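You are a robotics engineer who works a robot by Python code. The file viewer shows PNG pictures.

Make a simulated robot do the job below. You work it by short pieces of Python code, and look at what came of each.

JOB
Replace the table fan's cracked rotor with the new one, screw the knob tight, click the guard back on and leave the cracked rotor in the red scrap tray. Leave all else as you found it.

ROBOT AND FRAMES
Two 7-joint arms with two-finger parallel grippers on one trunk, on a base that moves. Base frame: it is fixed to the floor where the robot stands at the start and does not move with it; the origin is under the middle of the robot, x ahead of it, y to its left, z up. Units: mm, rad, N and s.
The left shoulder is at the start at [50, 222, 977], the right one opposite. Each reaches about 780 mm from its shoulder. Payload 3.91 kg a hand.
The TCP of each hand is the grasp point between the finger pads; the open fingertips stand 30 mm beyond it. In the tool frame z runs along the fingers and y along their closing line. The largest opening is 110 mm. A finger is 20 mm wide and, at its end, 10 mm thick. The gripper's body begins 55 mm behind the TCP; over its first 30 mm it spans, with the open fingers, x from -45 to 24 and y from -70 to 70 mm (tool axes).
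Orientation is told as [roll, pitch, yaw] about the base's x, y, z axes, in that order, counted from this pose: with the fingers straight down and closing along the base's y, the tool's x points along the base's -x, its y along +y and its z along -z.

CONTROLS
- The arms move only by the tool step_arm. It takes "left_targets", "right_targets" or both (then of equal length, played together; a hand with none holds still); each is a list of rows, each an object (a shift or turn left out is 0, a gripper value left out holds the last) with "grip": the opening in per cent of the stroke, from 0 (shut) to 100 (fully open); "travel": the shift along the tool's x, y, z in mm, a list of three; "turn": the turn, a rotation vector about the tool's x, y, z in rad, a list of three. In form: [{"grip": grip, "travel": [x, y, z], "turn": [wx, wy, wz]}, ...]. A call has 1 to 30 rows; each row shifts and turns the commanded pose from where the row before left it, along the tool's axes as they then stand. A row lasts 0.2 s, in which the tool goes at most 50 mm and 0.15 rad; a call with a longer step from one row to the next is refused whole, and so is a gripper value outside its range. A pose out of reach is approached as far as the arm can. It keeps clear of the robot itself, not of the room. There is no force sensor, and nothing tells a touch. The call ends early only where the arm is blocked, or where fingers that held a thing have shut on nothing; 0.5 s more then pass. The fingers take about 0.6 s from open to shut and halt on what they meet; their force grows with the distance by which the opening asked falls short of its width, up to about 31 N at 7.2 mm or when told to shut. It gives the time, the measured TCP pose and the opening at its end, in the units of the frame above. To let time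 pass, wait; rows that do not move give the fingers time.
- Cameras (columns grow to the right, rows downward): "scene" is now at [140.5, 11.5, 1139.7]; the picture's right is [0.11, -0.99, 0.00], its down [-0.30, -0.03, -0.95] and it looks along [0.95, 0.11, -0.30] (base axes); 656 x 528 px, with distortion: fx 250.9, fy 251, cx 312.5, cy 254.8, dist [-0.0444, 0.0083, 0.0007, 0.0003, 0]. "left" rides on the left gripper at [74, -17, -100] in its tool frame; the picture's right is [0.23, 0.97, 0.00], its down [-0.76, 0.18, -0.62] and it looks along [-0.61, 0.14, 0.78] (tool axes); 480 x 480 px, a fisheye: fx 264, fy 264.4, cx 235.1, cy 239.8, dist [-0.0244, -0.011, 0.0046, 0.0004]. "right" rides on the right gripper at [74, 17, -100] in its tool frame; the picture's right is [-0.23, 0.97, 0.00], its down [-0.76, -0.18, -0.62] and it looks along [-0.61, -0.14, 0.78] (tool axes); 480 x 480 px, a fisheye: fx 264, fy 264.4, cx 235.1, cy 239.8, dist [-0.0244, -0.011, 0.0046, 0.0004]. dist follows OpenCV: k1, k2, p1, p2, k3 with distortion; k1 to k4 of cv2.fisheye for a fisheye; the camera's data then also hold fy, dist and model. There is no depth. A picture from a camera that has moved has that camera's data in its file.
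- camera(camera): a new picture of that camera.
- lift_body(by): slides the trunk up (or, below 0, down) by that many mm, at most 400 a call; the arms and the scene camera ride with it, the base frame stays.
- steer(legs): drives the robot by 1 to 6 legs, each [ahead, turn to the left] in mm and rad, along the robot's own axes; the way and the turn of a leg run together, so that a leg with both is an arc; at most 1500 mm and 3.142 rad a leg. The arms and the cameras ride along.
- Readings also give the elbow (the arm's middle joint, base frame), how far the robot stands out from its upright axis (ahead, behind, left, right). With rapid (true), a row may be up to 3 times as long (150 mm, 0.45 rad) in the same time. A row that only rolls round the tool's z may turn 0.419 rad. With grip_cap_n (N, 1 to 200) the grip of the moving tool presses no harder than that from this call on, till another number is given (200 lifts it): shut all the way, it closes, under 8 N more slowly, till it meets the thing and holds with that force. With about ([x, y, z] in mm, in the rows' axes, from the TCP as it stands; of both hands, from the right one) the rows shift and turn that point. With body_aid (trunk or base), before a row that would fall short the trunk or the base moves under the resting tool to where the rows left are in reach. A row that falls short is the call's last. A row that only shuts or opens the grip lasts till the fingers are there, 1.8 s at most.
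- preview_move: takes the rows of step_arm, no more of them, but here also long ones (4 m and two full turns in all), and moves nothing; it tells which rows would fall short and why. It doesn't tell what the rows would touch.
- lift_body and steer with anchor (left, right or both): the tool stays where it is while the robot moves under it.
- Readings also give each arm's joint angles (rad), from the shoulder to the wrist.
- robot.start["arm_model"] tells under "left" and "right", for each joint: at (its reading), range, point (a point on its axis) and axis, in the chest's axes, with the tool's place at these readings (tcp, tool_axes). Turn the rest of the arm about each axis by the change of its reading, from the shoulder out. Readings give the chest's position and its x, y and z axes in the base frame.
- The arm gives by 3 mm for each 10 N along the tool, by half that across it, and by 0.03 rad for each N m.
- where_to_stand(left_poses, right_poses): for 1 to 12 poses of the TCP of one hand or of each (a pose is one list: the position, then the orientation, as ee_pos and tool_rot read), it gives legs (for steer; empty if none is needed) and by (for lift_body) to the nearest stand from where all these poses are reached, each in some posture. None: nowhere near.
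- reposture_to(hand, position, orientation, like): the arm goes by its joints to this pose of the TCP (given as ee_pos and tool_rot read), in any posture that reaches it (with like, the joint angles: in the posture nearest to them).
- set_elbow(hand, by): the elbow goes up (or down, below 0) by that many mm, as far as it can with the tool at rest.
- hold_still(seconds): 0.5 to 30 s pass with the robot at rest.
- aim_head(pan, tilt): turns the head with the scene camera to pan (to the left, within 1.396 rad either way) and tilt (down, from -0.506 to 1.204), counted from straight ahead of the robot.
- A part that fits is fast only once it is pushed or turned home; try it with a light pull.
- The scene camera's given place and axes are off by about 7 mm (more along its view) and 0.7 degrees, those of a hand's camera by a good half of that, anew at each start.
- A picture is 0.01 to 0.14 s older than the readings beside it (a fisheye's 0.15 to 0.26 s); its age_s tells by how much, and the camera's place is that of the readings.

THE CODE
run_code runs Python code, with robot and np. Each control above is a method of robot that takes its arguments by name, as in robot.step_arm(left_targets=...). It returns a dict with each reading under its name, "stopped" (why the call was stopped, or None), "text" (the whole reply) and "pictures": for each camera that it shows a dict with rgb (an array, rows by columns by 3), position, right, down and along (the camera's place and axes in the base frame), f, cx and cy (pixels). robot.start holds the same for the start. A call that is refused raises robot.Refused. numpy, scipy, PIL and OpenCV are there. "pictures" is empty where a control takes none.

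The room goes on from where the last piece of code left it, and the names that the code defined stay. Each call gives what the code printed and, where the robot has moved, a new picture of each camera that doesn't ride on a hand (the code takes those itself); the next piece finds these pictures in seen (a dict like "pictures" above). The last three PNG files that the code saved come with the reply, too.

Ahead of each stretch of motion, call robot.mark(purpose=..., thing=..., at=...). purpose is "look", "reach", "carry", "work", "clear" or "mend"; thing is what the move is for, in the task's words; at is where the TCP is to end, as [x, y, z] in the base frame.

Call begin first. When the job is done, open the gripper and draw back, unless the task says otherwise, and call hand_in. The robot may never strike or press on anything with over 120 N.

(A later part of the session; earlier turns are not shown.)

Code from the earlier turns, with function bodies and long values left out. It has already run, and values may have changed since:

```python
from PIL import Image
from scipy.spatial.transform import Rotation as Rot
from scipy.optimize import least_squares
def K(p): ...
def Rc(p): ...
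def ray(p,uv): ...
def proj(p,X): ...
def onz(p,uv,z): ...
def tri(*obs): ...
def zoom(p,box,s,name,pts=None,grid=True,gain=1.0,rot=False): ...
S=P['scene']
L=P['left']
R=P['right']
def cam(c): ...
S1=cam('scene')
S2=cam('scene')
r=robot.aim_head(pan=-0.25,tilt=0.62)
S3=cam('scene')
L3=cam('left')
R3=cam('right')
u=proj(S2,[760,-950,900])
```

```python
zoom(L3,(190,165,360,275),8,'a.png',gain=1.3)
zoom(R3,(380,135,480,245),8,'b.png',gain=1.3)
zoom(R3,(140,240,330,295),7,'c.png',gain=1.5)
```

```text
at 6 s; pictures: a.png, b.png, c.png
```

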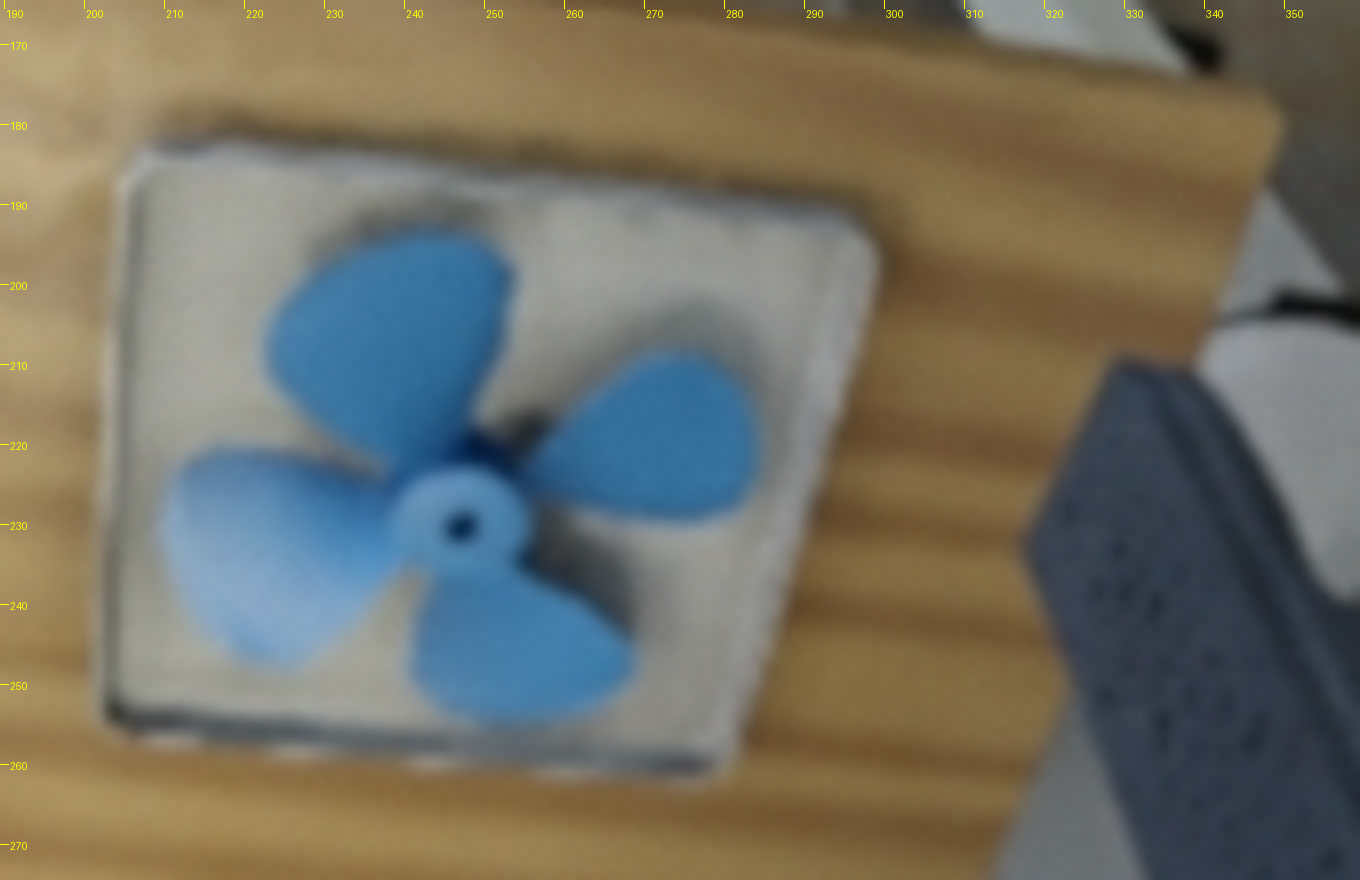

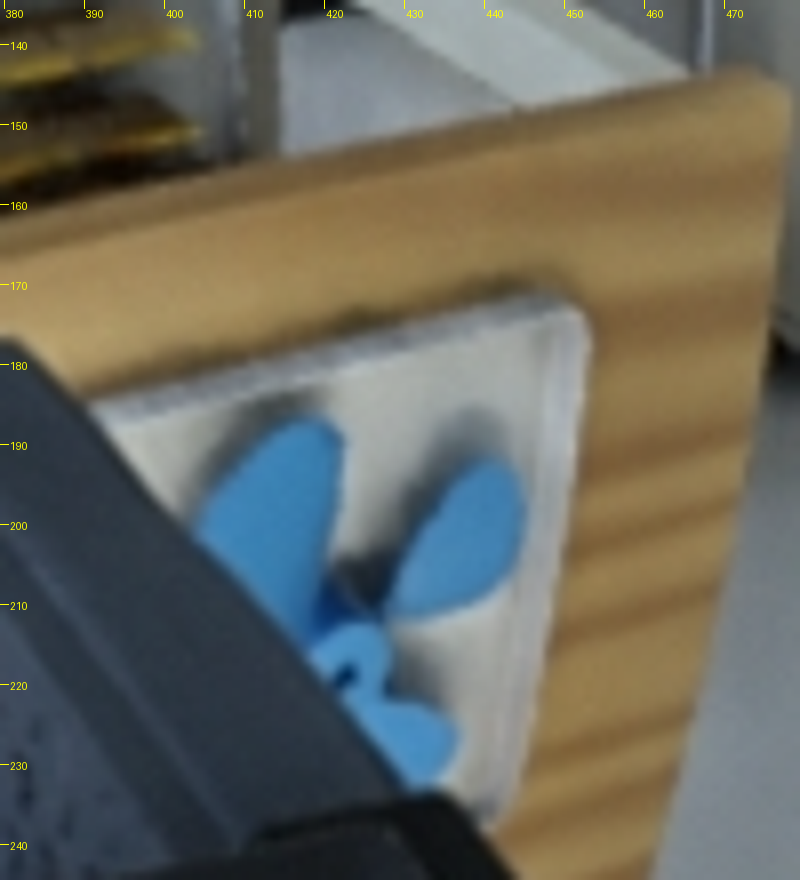

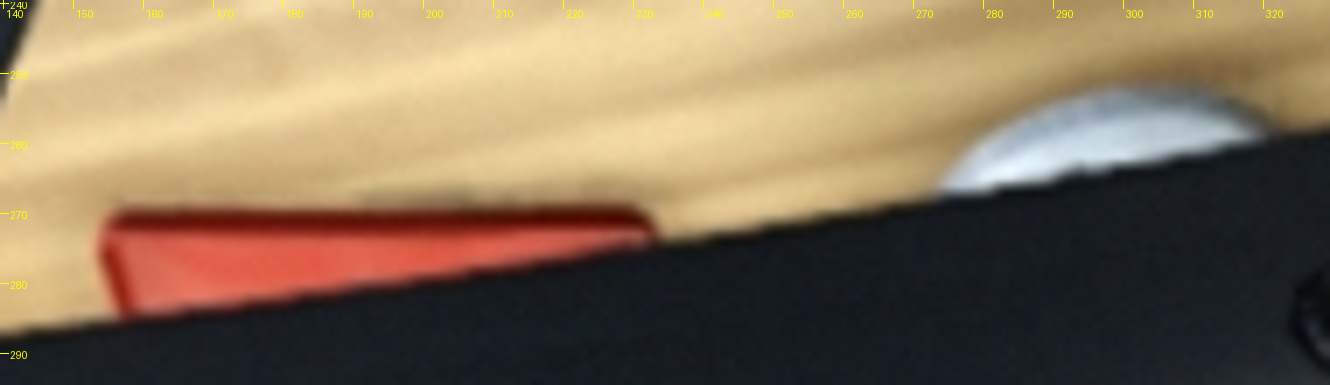

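```python
for p in (S,S1,S2,S3): p['name']='scene'
for p in (L,L3): p['name']='left'
for p in (R,R3): p['name']='right'
def cam(c):
    p=robot.camera(camera=c)['pictures'][c]; p['name']=c; return p
OBS={
'hub':[(S,(253.4,308.5)),(L,(251.2,284.8)),(R,(457.3,266.5)),(S3,(170.8,294.2)),(L3,(247.1,230.3)),(R3,(422.7,219))],
'tc':[(S,(121,366)),(L,(381,220)),(S3,(46.5,387.7)),(L3,(350,179.3)),(R3,(478.5,146))],
'g_fr':[(S,(294,339)),(L,(197.5,234)),(S3,(217.3,316.3)),(L3,(206.3,185.3))],
'g_fl':[(S,(194.5,339)),(L,(316.5,243)),(S3,(119.7,341.5)),(L3,(297.7,194)),(R3,(451.5,174.5))],
'g_br':[(S,(298,293.5)),(S3,(212,266)),(L3,(203,256))],
'cap':[(S,(391.8,226.7)),(S1,(124.3,237.2)),(S3,(287.4,193.4))],
'btn':[(S,(395.2,301.8)),(S1,(153.2,316.6)),(S3,(298.9,257.4))],
'r_fr':[(S,(548.5,319)),(S3,(407,250.5)),(R3,(154.5,273))],
'r_fl':[(S,(453,308)),(S3,(344.5,252.5)),(R3,(232.5,272.5))],
'r_bl':[(S,(441.3,278.8)),(S3,(336.5,222.5))],
'card':[(S1,(336.5,276.5)),(S2,(335,319))],
'tr':[(S1,(411.5,243)),(S2,(406.7,273))],
}
CAL={k:np.zeros(6) for k in ('scene','left','right')}
def fix(p,c=None):
    c=CAL[p['name']] if c is None else c
    q=dict(p); M=Rc(p); q['position']=np.array(p['position'])+c[:3]@M
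    M2=Rot.from_rotvec(c[3:]).as_matrix()@M
    q['right'],q['down'],q['along']=M2; return q
def bundle(OBS):
    names=list(OBS); cs=list(CAL)
    x0=np.r_[np.concatenate([CAL[c] for c in cs]),np.concatenate([tri(*OBS[n])[0] for n in names])]
    sig=np.r_[[4,4,6,.008,.008,.008],[2.2,2.2,3,.0045,.0045,.0045]*2]
    def f(x):
        C={c:x[6*i:6*i+6] for i,c in enumerate(cs)}; res=[x[:18]/sig]
        for j,n in enumerate(names):
            for p,uv in OBS[n]: res.append((proj(fix(p,C[p['name']]),x[18+3*j:21+3*j])-uv)/0.6)
        return np.concatenate(res)
    s=least_squares(f,x0,loss='soft_l1',x_scale='jac')
    for i,c in enumerate(cs): CAL[c]=s.x[6*i:6*i+6]; print(c,CAL[c])
    out={}
    for j,n in enumerate(names):
        out[n]=s.x[18+3*j:21+3*j]; print(n,out[n].round(1),[round(float(np.linalg.norm(proj(fix(p),out[n])-uv)),1) for p,uv in OBS[n]])
    return out
X=bundle(OBS)
print(onz(fix(S3),(389.5,222),X['r_fr'][2]),onz(fix(S3),(336.5,222.5),X['r_fr'][2]))
```

```text
scene [ 2.03   3.032 -0.007  0.006 -0.017 -0.003]
left [ 0.518  0.756 -2.377  0.002 -0.    -0.008]
right [0.334 0.757 2.976 0.015 0.002 0.005]
hub [689.7 214.3 809. ] [0.1, 0.3, 0.2, 0.2, 0.3, 0.7]
tc [502.2 436.7 771.4] [1.3, 0.3, 1.1, 0.2, 1.0]
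g_fr [597.5  93.7 793.4] [0.1, 0.6, 0.9, 0.2]
g_fl [568.9 307.7 796.9] [0.3, 0.3, 0.3, 0.3, 0.6]
g_br [816.3 118.5 791.9] [0.5, 0.8, 0.5]
cap [ 832.1 -141.8 1000.2] [0.2, 0.2, 0.1]
btn [ 767.7 -157.   807.1] [0.2, 0.2, 0.1]
r_fr [ 725.2 -530.8  798. ] [0.2, 0.4, 0.1]
r_fl [ 779.2 -320.1  788.2] [0.4, 0.4, 0.7]
r_bl [ 998.  -370.   784.6] [0.1, 0.1]
card [ 667.1 -729.1  781.1] [0.0, 0.0]
tr [  695.9 -1394.1   781.9] [0.5, 0.5]
[ 925.734 -574.256  798.023] [ 975.164 -360.533  798.023]
at 6 s; pictures: none, as the robot has not moved
```

```python
AM=robot.start['arm_model']
R0=np.diag([-1.,1,-1])
def rpy2R(a): return Rot.from_euler('xyz',a).as_matrix()@R0
def R2rpy(M): return Rot.from_matrix(M@R0).as_euler('xyz')
def fk(h,q,full=False):
    m=AM[h]; M=np.eye(3); t=np.zeros(3); pts=[]
    for i in range(7):
        a=np.array(m['axis'][i]); a=a/np.linalg.norm(a); c=np.array(m['point'][i])
        pts.append(M@c+t)
        Q=Rot.from_rotvec(a*(q[i]-m['at'][i])).as_matrix()
        t=t+M@(c-Q@c); M=M@Q
    if full: return np.array(pts)
    return M@np.array(m['tcp'])+t, M@np.array(m['tool_axes']).T
def ik(h,pos,rpy,stand,q0=None):
    x,y,th,z=stand; C=Rot.from_euler('z',th).as_matrix()
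    p=C.T@(np.array(pos)-[x,y,z]); M=C.T@rpy2R(rpy)
    rg=np.array(AM[h]['range']); q0=np.clip(np.array(AM[h]['at']) if q0 is None else q0,rg[:,0]+.01,rg[:,1]-.01)
    def f(q):
        a,b=fk(h,q); return np.r_[a-p,200*Rot.from_matrix(b@M.T).as_rotvec(),0.5*(q-q0)]
    s=least_squares(f,q0,bounds=(rg[:,0],rg[:,1]))
    return s.x,np.linalg.norm(s.fun[:6]),(C@fk(h,s.x,True)[3]+[x,y,z])
for h in ('left','right'):
    pp=np.array(AM[h]['point']); print(np.linalg.norm(pp[3]-pp[1]),np.linalg.norm(pp[5]-pp[3]))
for stand in [(320,-20,0.105,1157),(335,-50,0.105,1157),(335,-50,0.105,1100)]:
    print(stand)
    for h,pos,yaw in [('left',(832,-142,1015),-0.4),('left',(832,-142,1110),-0.4),('right',(832,-142,990),0),('right',(832,-142,1070),0),('right',(860,-450,825),0),('right',(690,214,825),0.7),('left',(690,214,825),0)]:
        q,e,el=ik(h,pos,(0,0,yaw),stand); print(h,pos,q.round(2),round(e,1),el.round())
print(robot.where_to_stand(left_poses=[[832,-142,1015,0,0,-0.4],[832,-142,1110,0,0,-0.4]],right_poses=[[832,-142,990,0,0,0],[832,-142,1070,0,0,0],[860,-450,825,0,0,0],[690,214,825,0,0,0.7]])['text'])
```

```text
298.29639622362185 288.6734660477128
298.30167616022544 288.6514507152181
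(320, -20, 0.105, 1157)
left (832, -142, 1015) [ 1.68 -0.4  -1.57  0.63 -1.48  1.55 -2.61] 22.6 [ 624.  100. 1186.]
left (832, -142, 1110) [ 1.89 -0.4  -1.57  0.58 -1.31  1.64 -2.64] 31.3 [ 612.   99. 1240.]
right (832, -142, 990) [ 1.62  0.65 -1.57  1.53 -1.53  1.6  -2.15] 0.0 [ 658. -372. 1170.]
right (832, -142, 1070) [ 1.76  0.62 -1.51  1.47 -1.44  1.75 -2.16] 0.0 [ 657. -365. 1205.]
right (860, -450, 825) [ 1.28  1.02 -1.61  1.03 -1.57  1.24 -3.  ] 4.4 [ 584. -460. 1107.]
right (690, 214, 825) [ 1.18 -0.4  -1.57  0.88 -1.95  1.43 -2.43] 8.4 [ 623.  -76. 1055.]
left (690, 214, 825) [ 1.38  0.84 -1.83  1.91 -1.83  1.24 -2.12] 0.0 [ 532.  435. 1113.]
(335, -50, 0.105, 1157)
left (832, -142, 1015) [ 1.71 -0.39 -1.64  0.62 -1.39  1.6  -2.64] 0.0 [ 639.   72. 1192.]
left (832, -142, 1110) [ 1.89 -0.4  -1.57  0.55 -1.31  1.73 -2.67] 8.3 [ 627.   69. 1241.]
right (832, -142, 990) [ 1.62  0.59 -1.57  1.57 -1.53  1.6  -2.06] 0.0 [ 680. -387. 1170.]
right (832, -142, 1070) [ 1.76  0.57 -1.5   1.51 -1.42  1.75 -2.07] 0.0 [ 679. -381. 1207.]
right (860, -450, 825) [ 1.32  1.05 -1.68  1.18 -1.56  1.22 -2.9 ] 0.0 [ 593. -496. 1114.]
right (690, 214, 825) [ 1.16 -0.4  -1.57  0.94 -1.98  1.39 -2.37] 27.7 [ 636. -106. 1050.]
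left (690, 214, 825) [ 1.39  0.95 -1.85  1.96 -1.84  1.23 -2.17] 0.0 [ 522.  425. 1118.]
(335, -50, 0.105, 1100)
left (832, -142, 1015) [ 1.81 -0.4  -1.57  0.57 -1.37  1.69 -2.66] 3.5 [ 633.   69. 1163.]
left (832, -142, 1110) [ 2.01 -0.4  -1.57  0.49 -1.23  1.78 -2.71] 18.5 [ 615.   68. 1213.]
right (832, -142, 990) [ 1.72  0.58 -1.52  1.54 -1.45  1.7  -2.07] 0.0 [ 679. -384. 1139.]
right (832, -142, 1070) [ 1.85  0.53 -1.47  1.42 -1.36  1.85 -2.1 ] 0.0 [ 676. -371. 1177.]
right (860, -450, 825) [ 1.43  1.11 -1.66  1.27 -1.57  1.35 -2.87] 0.0 [ 584. -506. 1077.]
right (690, 214, 825) [ 1.31 -0.4  -1.57  1.   -1.83  1.45 -2.33] 24.1 [ 650. -105. 1033.]
left (690, 214, 825) [ 1.49  0.99 -1.78  2.04 -1.73  1.35 -2.18] 0.0 [ 513.  432. 1082.]
legs: None
by: None
at 6 s; pictures: scene
```

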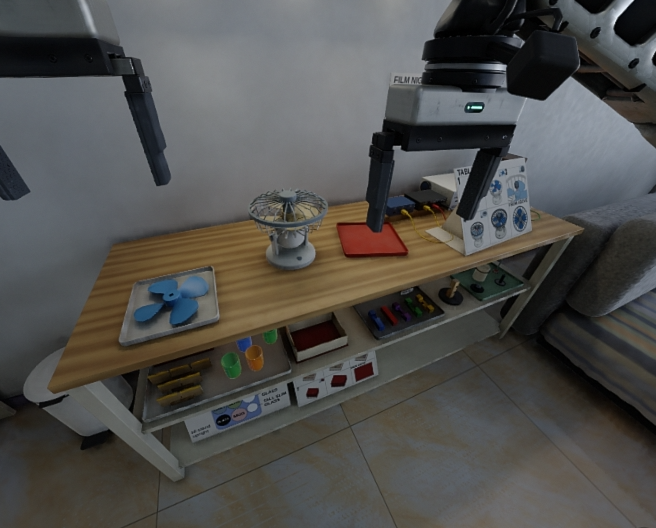

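```python
zoom(L3,(130,0,330,170),6,'a.png',gain=1.6)
zoom(R3,(190,0,420,170),6,'b.png',gain=1.6)
zoom(S3,(120,330,420,500),4,'c.png',gain=1.8)
```

```text
at 6 s; pictures: a.png, b.png, c.png
```

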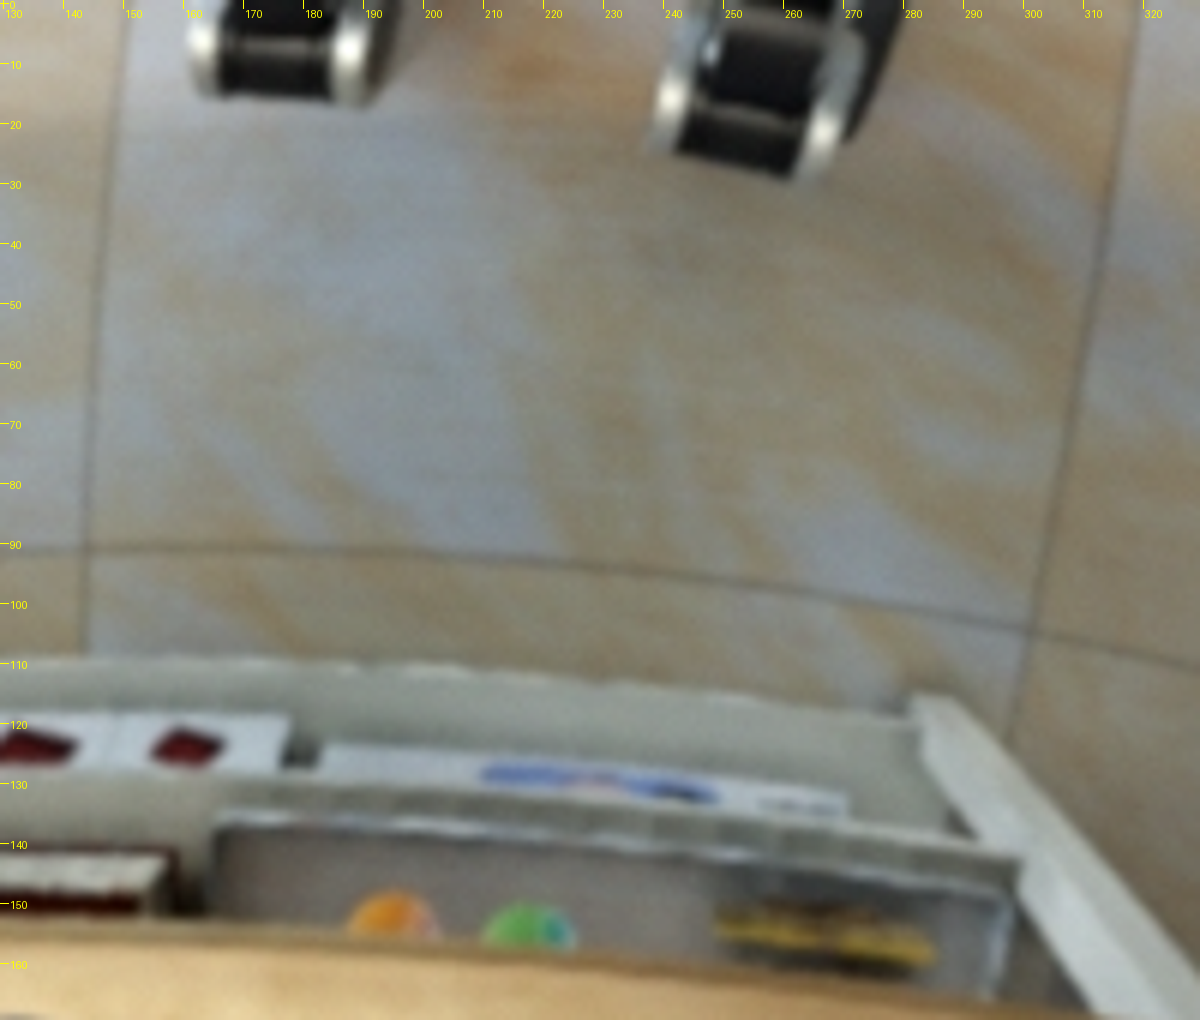

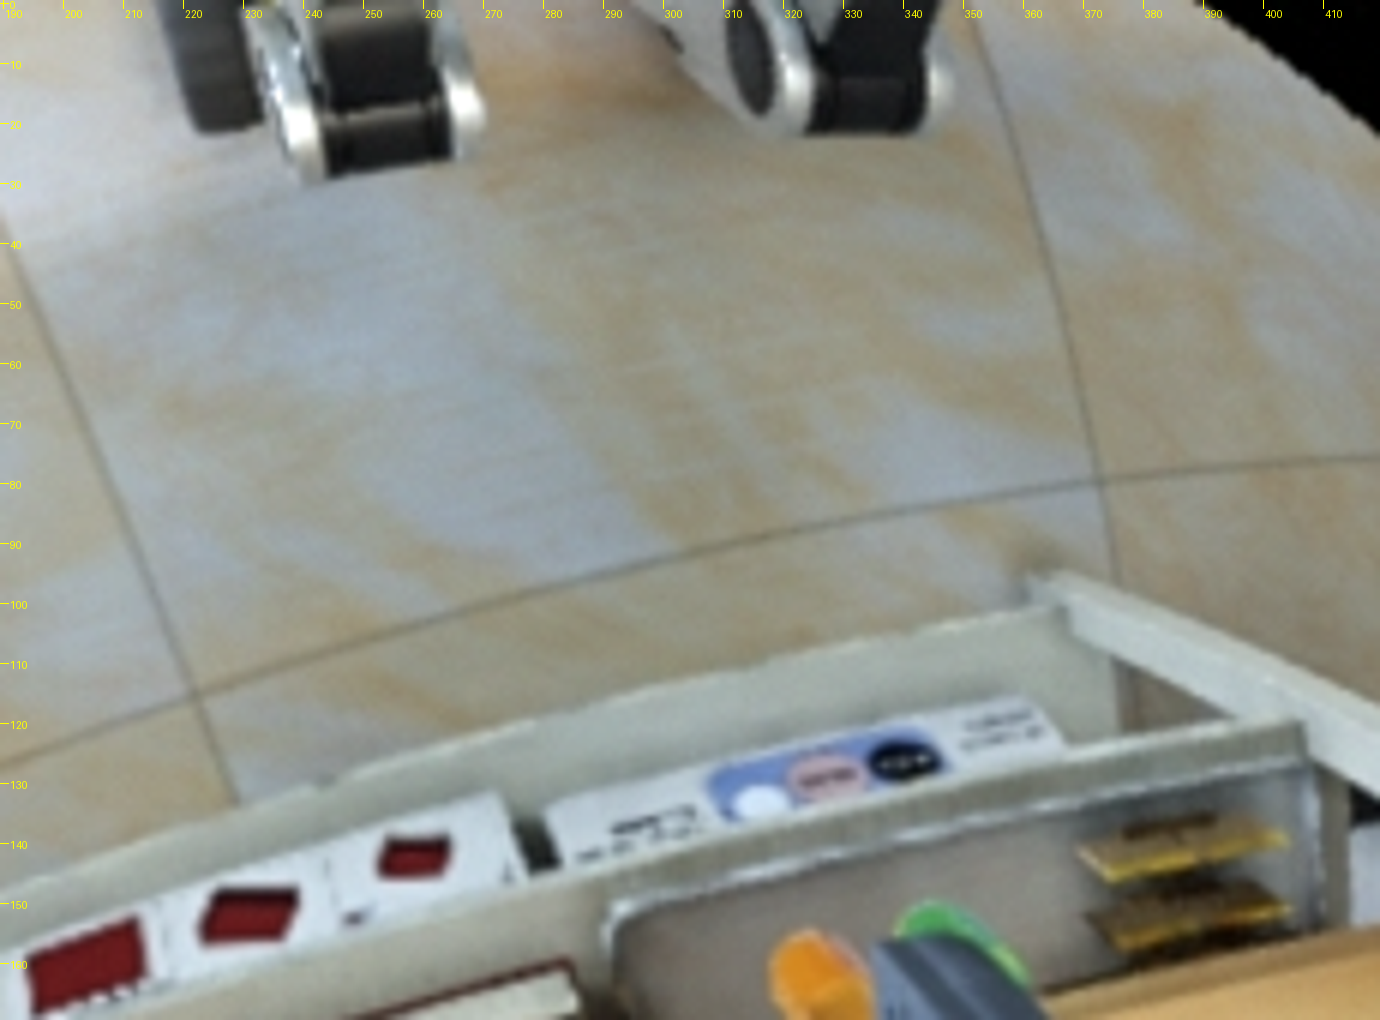

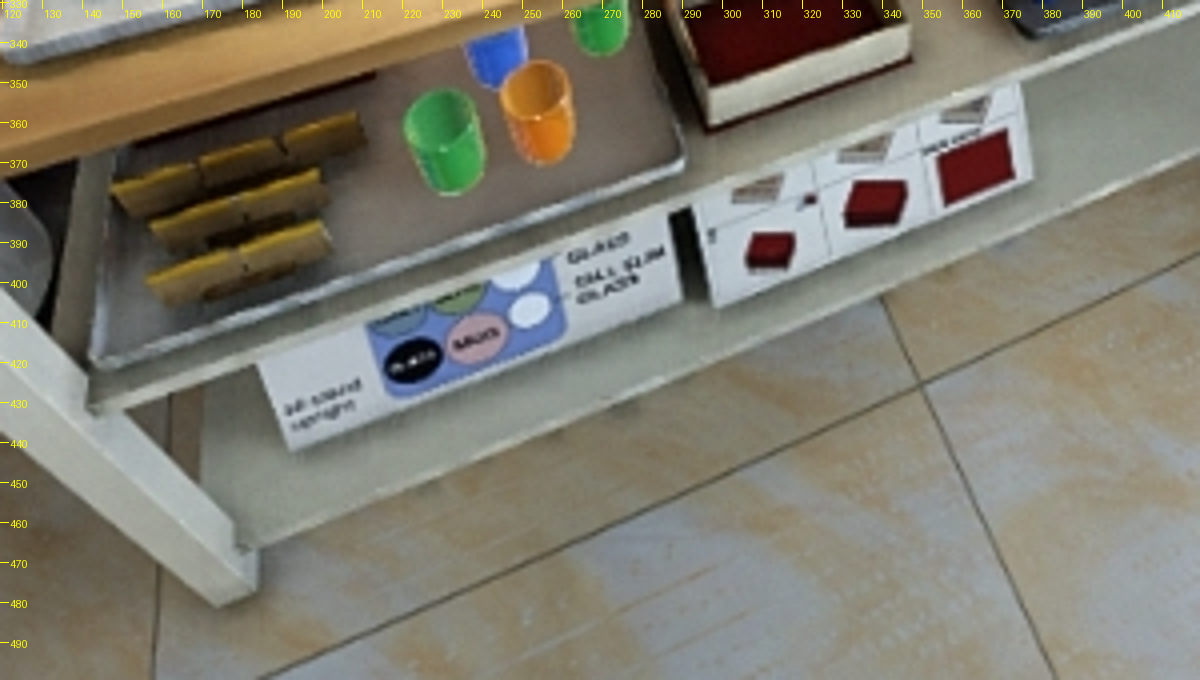

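```python
def T(*o): return tri(*[(fix(p),uv) for p,uv in o])
print('kneeL',T((L3,(252,27.5)),(R3,(333,22))))
print('kneeR',T((L3,(176,16)),(R3,(254,27.5))))
print('mid shelf',T((L3,(299,143.5)),(R3,(406,120.5)),(S3,(142,431))))
print('low shelf',T((L3,(282.5,120)),(R3,(366.5,100.5)),(S3,(178,466))))
print('tile',T((L3,(143.5,91)),(R3,(222,115.5)),(S3,(350.5,425.5))))
print('tile',T((L3,(301.5,105)),(R3,(373,79.5))))
print('wheel',onz(fix(R3),(226,21),100))
```

```text
kneeL (array([178.261, 120.076, 461.811]), [array([-0.,  0.]), array([-0. , -0.1])])
kneeR (array([ 175.982, -121.362,  455.497]), [array([ 0. , -0.1]), array([-0. ,  0.1])])
mid shelf (array([540.653, 392.682, 418.037]), [array([ 0.7, -0. ]), array([-0.1, -0.4]), array([ 0.9, -1. ])])
low shelf (array([532.447, 385.192,  80.926]), [array([0.5, 0.6]), array([ 0.7, -0.3]), array([ 1.9, -0.2])])
tile (array([ 527.224, -326.05 ,   -9.972]), [array([0.3, 0.2]), array([-0.2, -0.6]), array([ 0.3, -0.7])])
tile (array([437.489, 474.168,  -7.855]), [array([-0. ,  0.1]), array([-0. , -0.1])])
wheel [  78.461 -194.827  100.   ]
at 6 s; pictures: none, as the robot has not moved
```

```python
def endp(legs,s):
    x,y,t=s
    for d,a in legs:
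        c=d*np.sinc(a/2/np.pi); x+=c*np.cos(t+a/2); y+=c*np.sin(t+a/2); t+=a
    return np.array([x,y,t])
s0=r['robot x, y, heading']; goal=np.array([355,-150,0.105])
s=least_squares(lambda v:(endp([(v[0],v[1]),(v[0],v[2])],s0)-goal)*[1,1,300],[200,-.8,.9]).x
legs=[[float(s[0]),float(s[1])],[float(s[0]),float(s[2])]];print(legs)
robot.mark(purpose='reach',thing='table fan',at=[729,2,1237])
r=robot.steer(legs=legs)
print(r['stopped'])
r=robot.aim_head(pan=-0.1,tilt=0.8)
print(r['text'])
S4=cam('scene');L4=cam('left');R4=cam('right')
u=proj(fix(S4),[832,-142,930]).astype(int)
zoom(S4,(u[0]-90,u[1]-80,u[0]+90,u[1]+90),7,'a.png',gain=1.3)
Image.fromarray(np.hstack([L4['rgb'],R4['rgb']])).save('b.png')
```

```text
[[199.6692305093237, -0.8664502080859198], [199.6692305093237, 0.9674502080859197]]
stopped in leg 2: the robot was blocked (the scanner: something stands in the base's way); the commanded pose is now the measured one
t: 15.4
left_ee_pos: [698.9, -117.1, 1236.1]
left_tool_rot: [0.0, -0.001, -0.186]
left_grip_width: 110.1
left_joint angles: [2.086, 0.496, -1.349, 1.552, -1.082, 2.012, -1.92]
left_elbow: [639.8, 135.2, 1293.3]
right_ee_pos: [593.0, -427.9, 1182.2]
right_tool_rot: [-0.001, 0.0, -0.188]
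right_grip_width: 110.2
right_joint angles: [1.977, 0.904, -1.292, 1.944, -1.077, 2.011, -1.953]
right_elbow: [439.5, -635.7, 1241.1]
trunk travel left (down, up): [-399.0, 84.0]
robot x, y, heading: [296.1, -155.4, -0.19]
stands out: [433.0, 293.0, 414.0, 511.0]
chest position: [296.0, -154.5, 1156.9]
chest axes: [[0.9823, -0.1872, 0.0], [0.1872, 0.9823, 0.0], [0.0, 0.0, 1.0]]
head pan, tilt: [-0.101, 0.798]
at 15 s; pictures: scene, a.png, b.png
```

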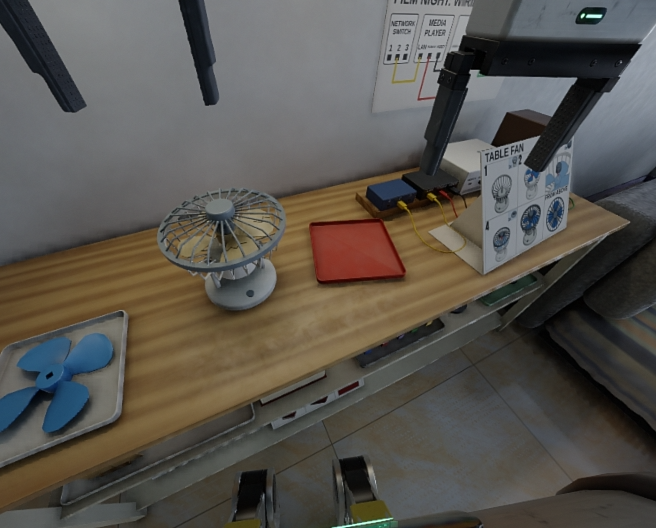

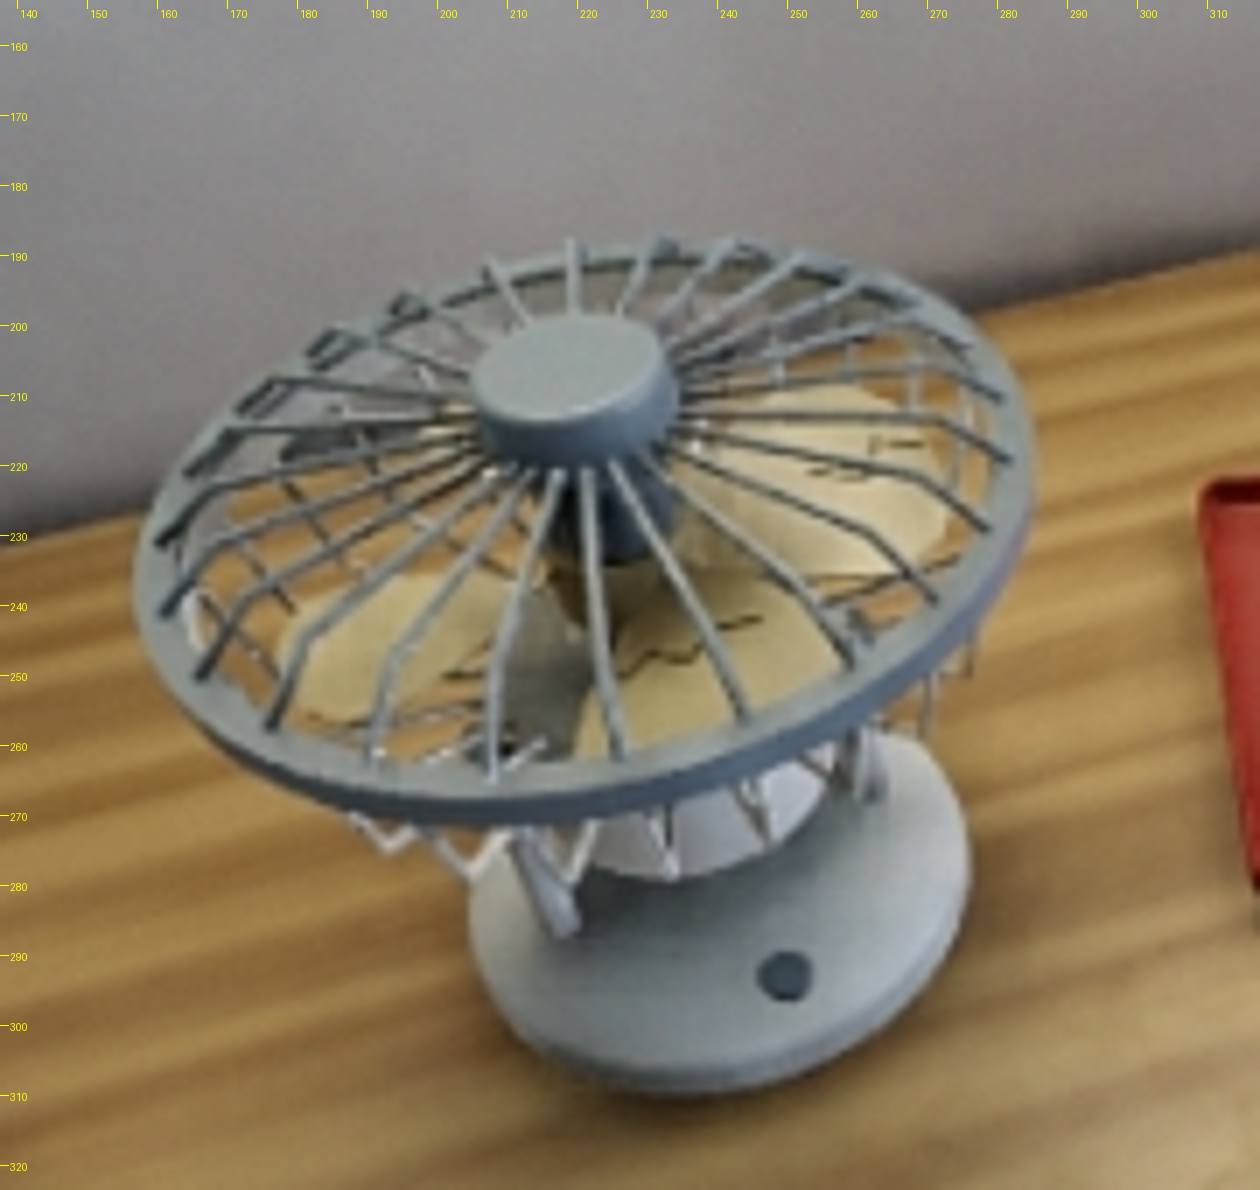

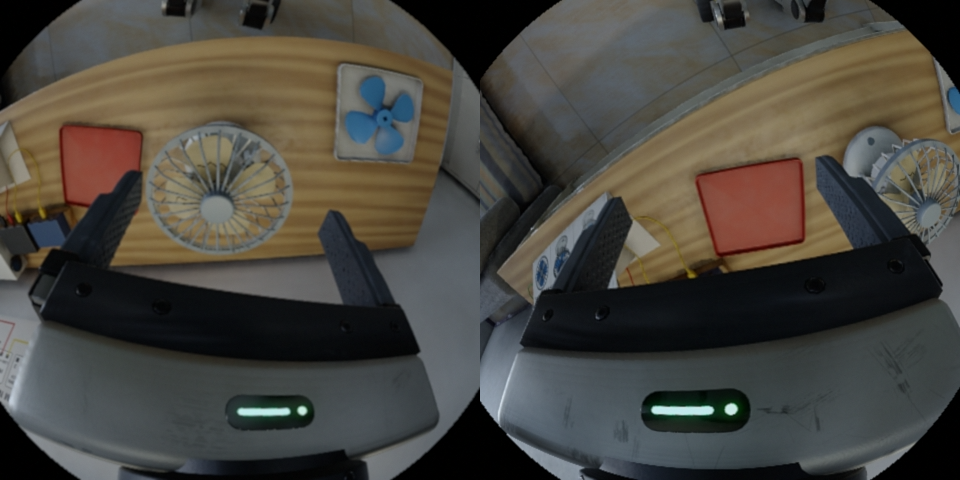

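```python
zoom(L4,(135,110,305,265),7,'a.png',gain=1.3)
zoom(R4,(350,115,480,255),7,'b.png',gain=1.3)
zoom(S4,(470,130,590,280),7,'c.png',gain=1.3)
print(proj(fix(L4),X['cap']),proj(fix(R4),X['cap']),proj(fix(S4),X['cap']),proj(fix(S4),X['btn']))
print('knee',T((L4,(266,30)),(R4,(344,22))))
print('edge',onz(fix(L4),[(200,39),(260,38),(330,39)],777))
```

```text
[215.013 208.44 ] [449.363 215.203] [219.747 205.825] [250.174 292.711]
knee (array([496.837, -25.19 , 443.548]), [array([-0.3,  0.7]), array([-0. , -0.8])])
edge [[ 566.411 -189.197  777.   ]
 [ 561.203  -71.185  777.   ]
 [ 539.158   73.134  777.   ]]
at 15 s; pictures: a.png, b.png, c.png
```

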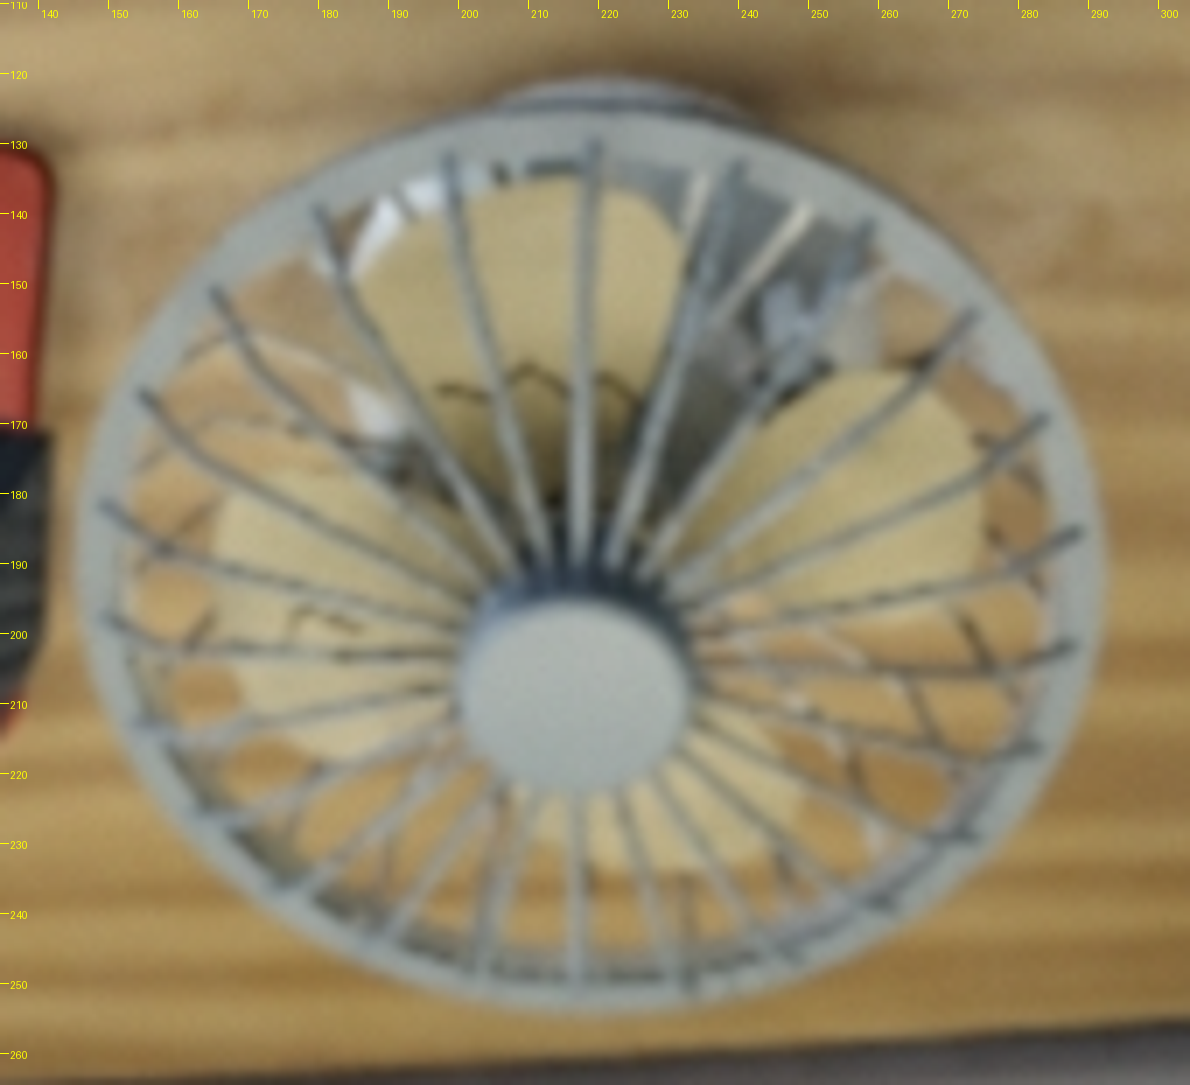

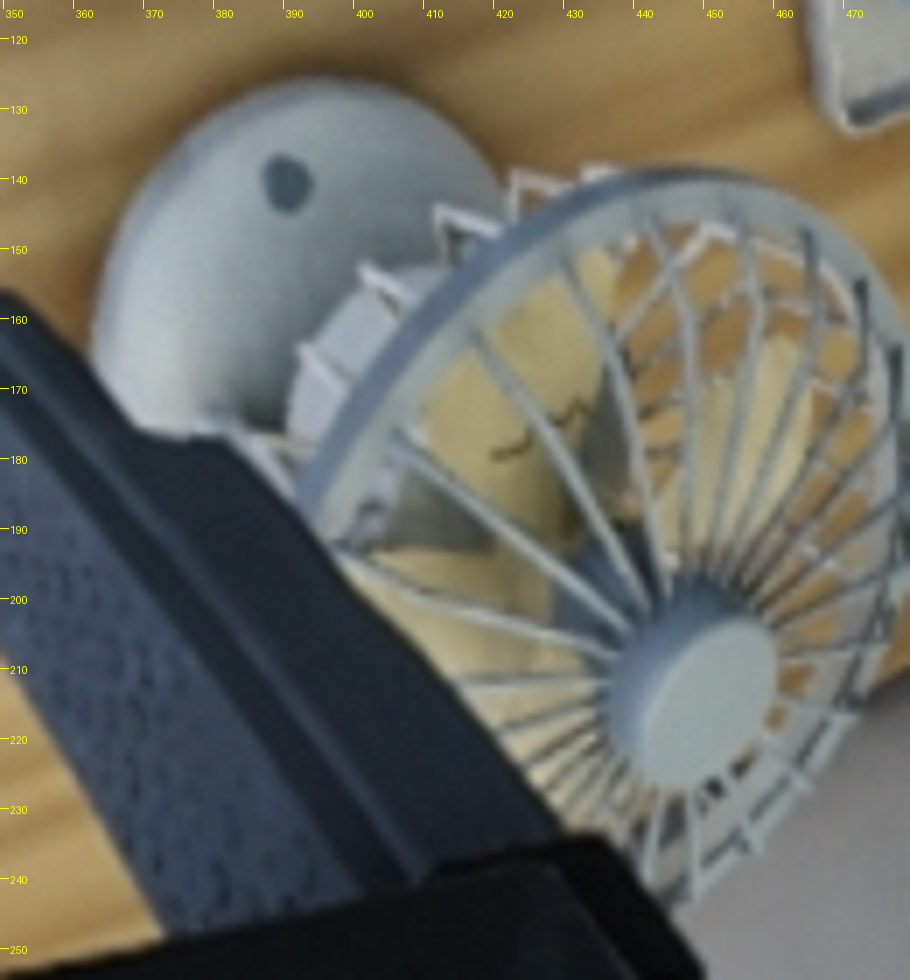

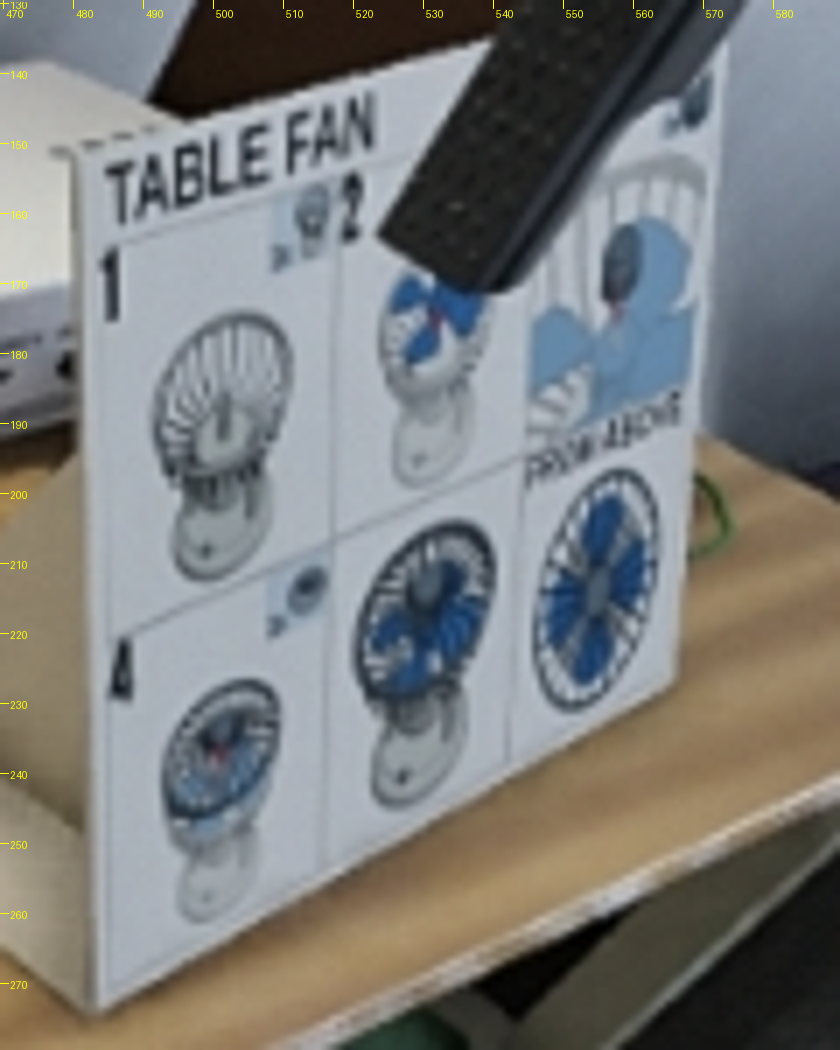

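```python
robot.mark(purpose='reach',thing='table fan',at=[700,-3,1237])
r=robot.steer(legs=[[0,0.16],[28,0.135]])
print(r['text'])
S5=cam('scene');L5=cam('left');R5=cam('right')
u=proj(fix(S5),[832,-142,930]).astype(int)
zoom(S5,(u[0]-80,u[1]-70,u[0]+80,u[1]+90),7,'a.png',gain=1.3)
Image.fromarray(np.hstack([L5['rgb'],R5['rgb']])).save('b.png')
```

```text
t: 18.3
left_ee_pos: [688.5, -51.9, 1235.5]
left_tool_rot: [-0.001, 0.0, -0.022]
left_grip_width: 110.1
left_joint angles: [2.086, 0.496, -1.349, 1.552, -1.082, 2.012, -1.92]
left_elbow: [591.6, 185.8, 1291.8]
right_ee_pos: [634.2, -375.8, 1181.2]
right_tool_rot: [-0.001, -0.001, -0.026]
right_grip_width: 110.2
right_joint angles: [1.977, 0.904, -1.292, 1.944, -1.077, 2.011, -1.953]
right_elbow: [517.2, -605.0, 1241.9]
trunk travel left (down, up): [-399.0, 84.0]
robot x, y, heading: [298.5, -157.9, -0.025]
stands out: [433.0, 293.0, 414.0, 511.0]
chest position: [297.0, -153.8, 1156.2]
chest axes: [[0.9997, -0.0239, 0.0], [0.0239, 0.9997, 0.0], [0.0, 0.0, 1.0]]
head pan, tilt: [-0.101, 0.798]
stopped in leg 2: the robot was blocked (the scanner: something stands in the base's way); the commanded pose is now the measured one
at 18 s; pictures: scene, a.png, b.png
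```

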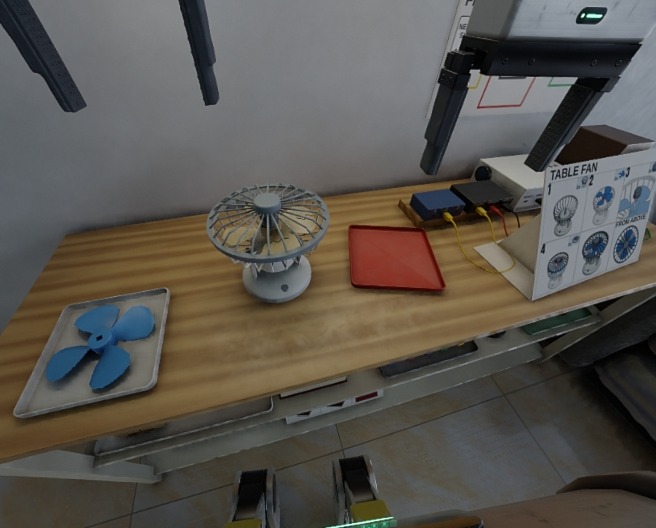

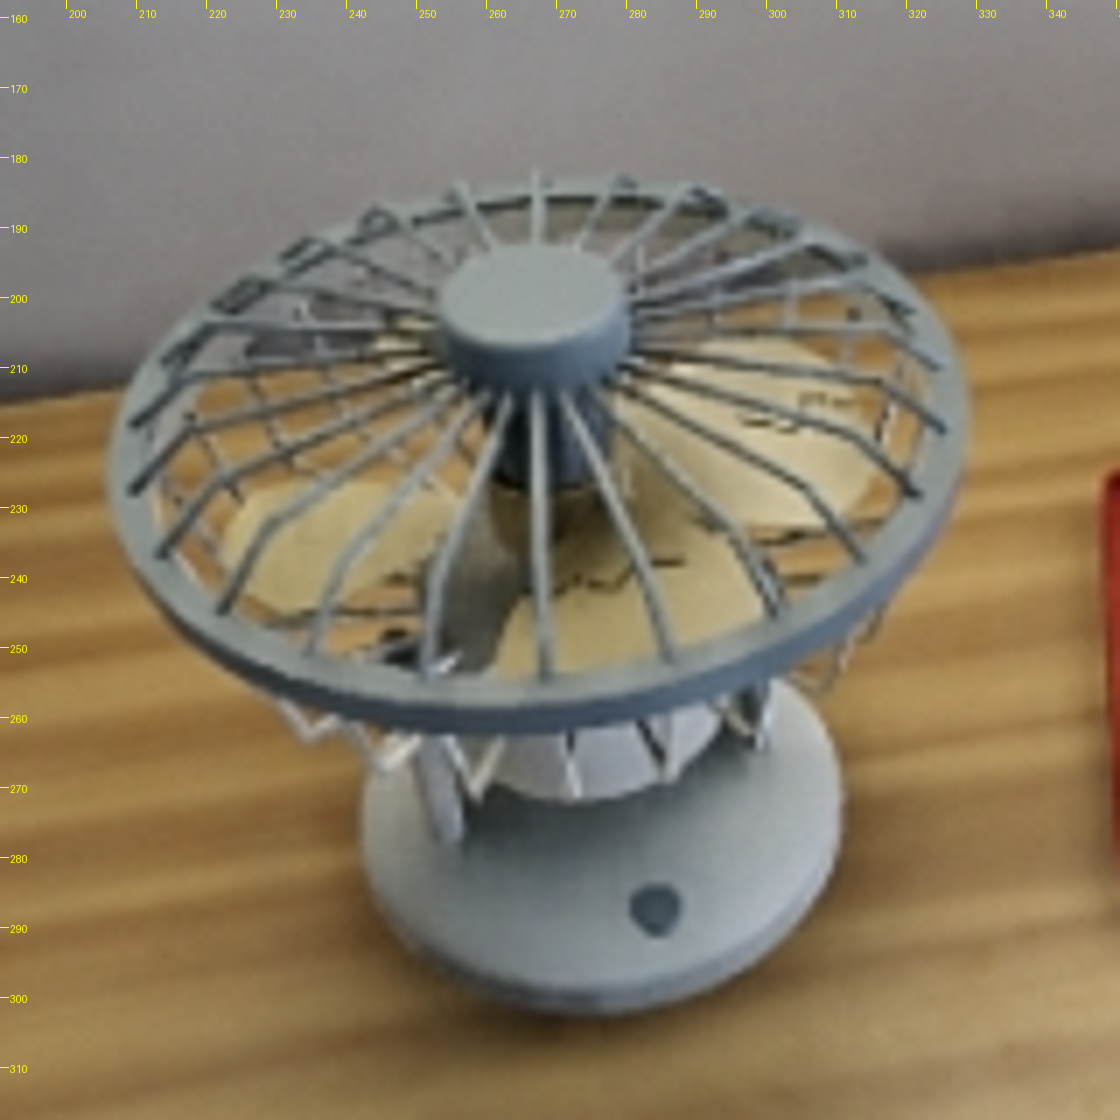

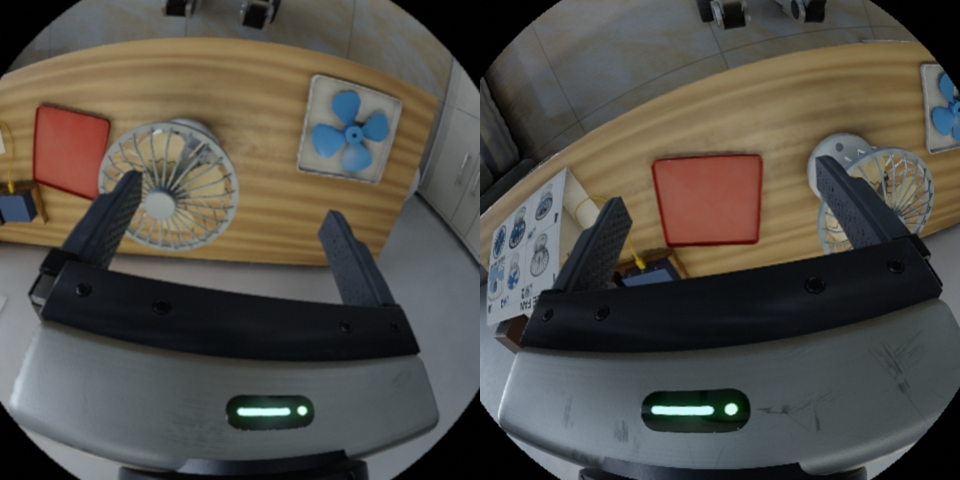

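```python
ST=r
def pose(h,r=None):
    r=ST if r is None else r
    return np.array(r[h+'_ee_pos'],float),rpy2R(r[h+'_tool_rot'])
for h,p,n in (('left',L5,'a.png'),('right',R5,'b.png')):
    t,M=pose(h)
    print(h,(p['position']-t)@M,Rc(p)@M)
    pts=[t+M@np.array([x,y,z]) for x in(-10,10) for y in (-55,55,-65,65) for z in ((30,0,-30) if abs(y)==55 else (30,))]
    zoom(p,(40,140,440,320),4,n,pts=proj(p,pts),gain=2)
zoom(R5,(0,160,110,330),7,'c.png',gain=1.2)
Image.open('c.png').rotate(180).save('c.png')
```

```text
left [ 73.546 -17.021 -99.383] [[ 0.229  0.973 -0.001]
 [-0.761  0.178 -0.624]
 [-0.607  0.144  0.782]]
right [  73.313   18.795 -102.792] [[-0.224  0.975 -0.001]
 [-0.763 -0.176 -0.622]
 [-0.606 -0.138  0.783]]
at 18 s; pictures: a.png, b.png, c.png
```

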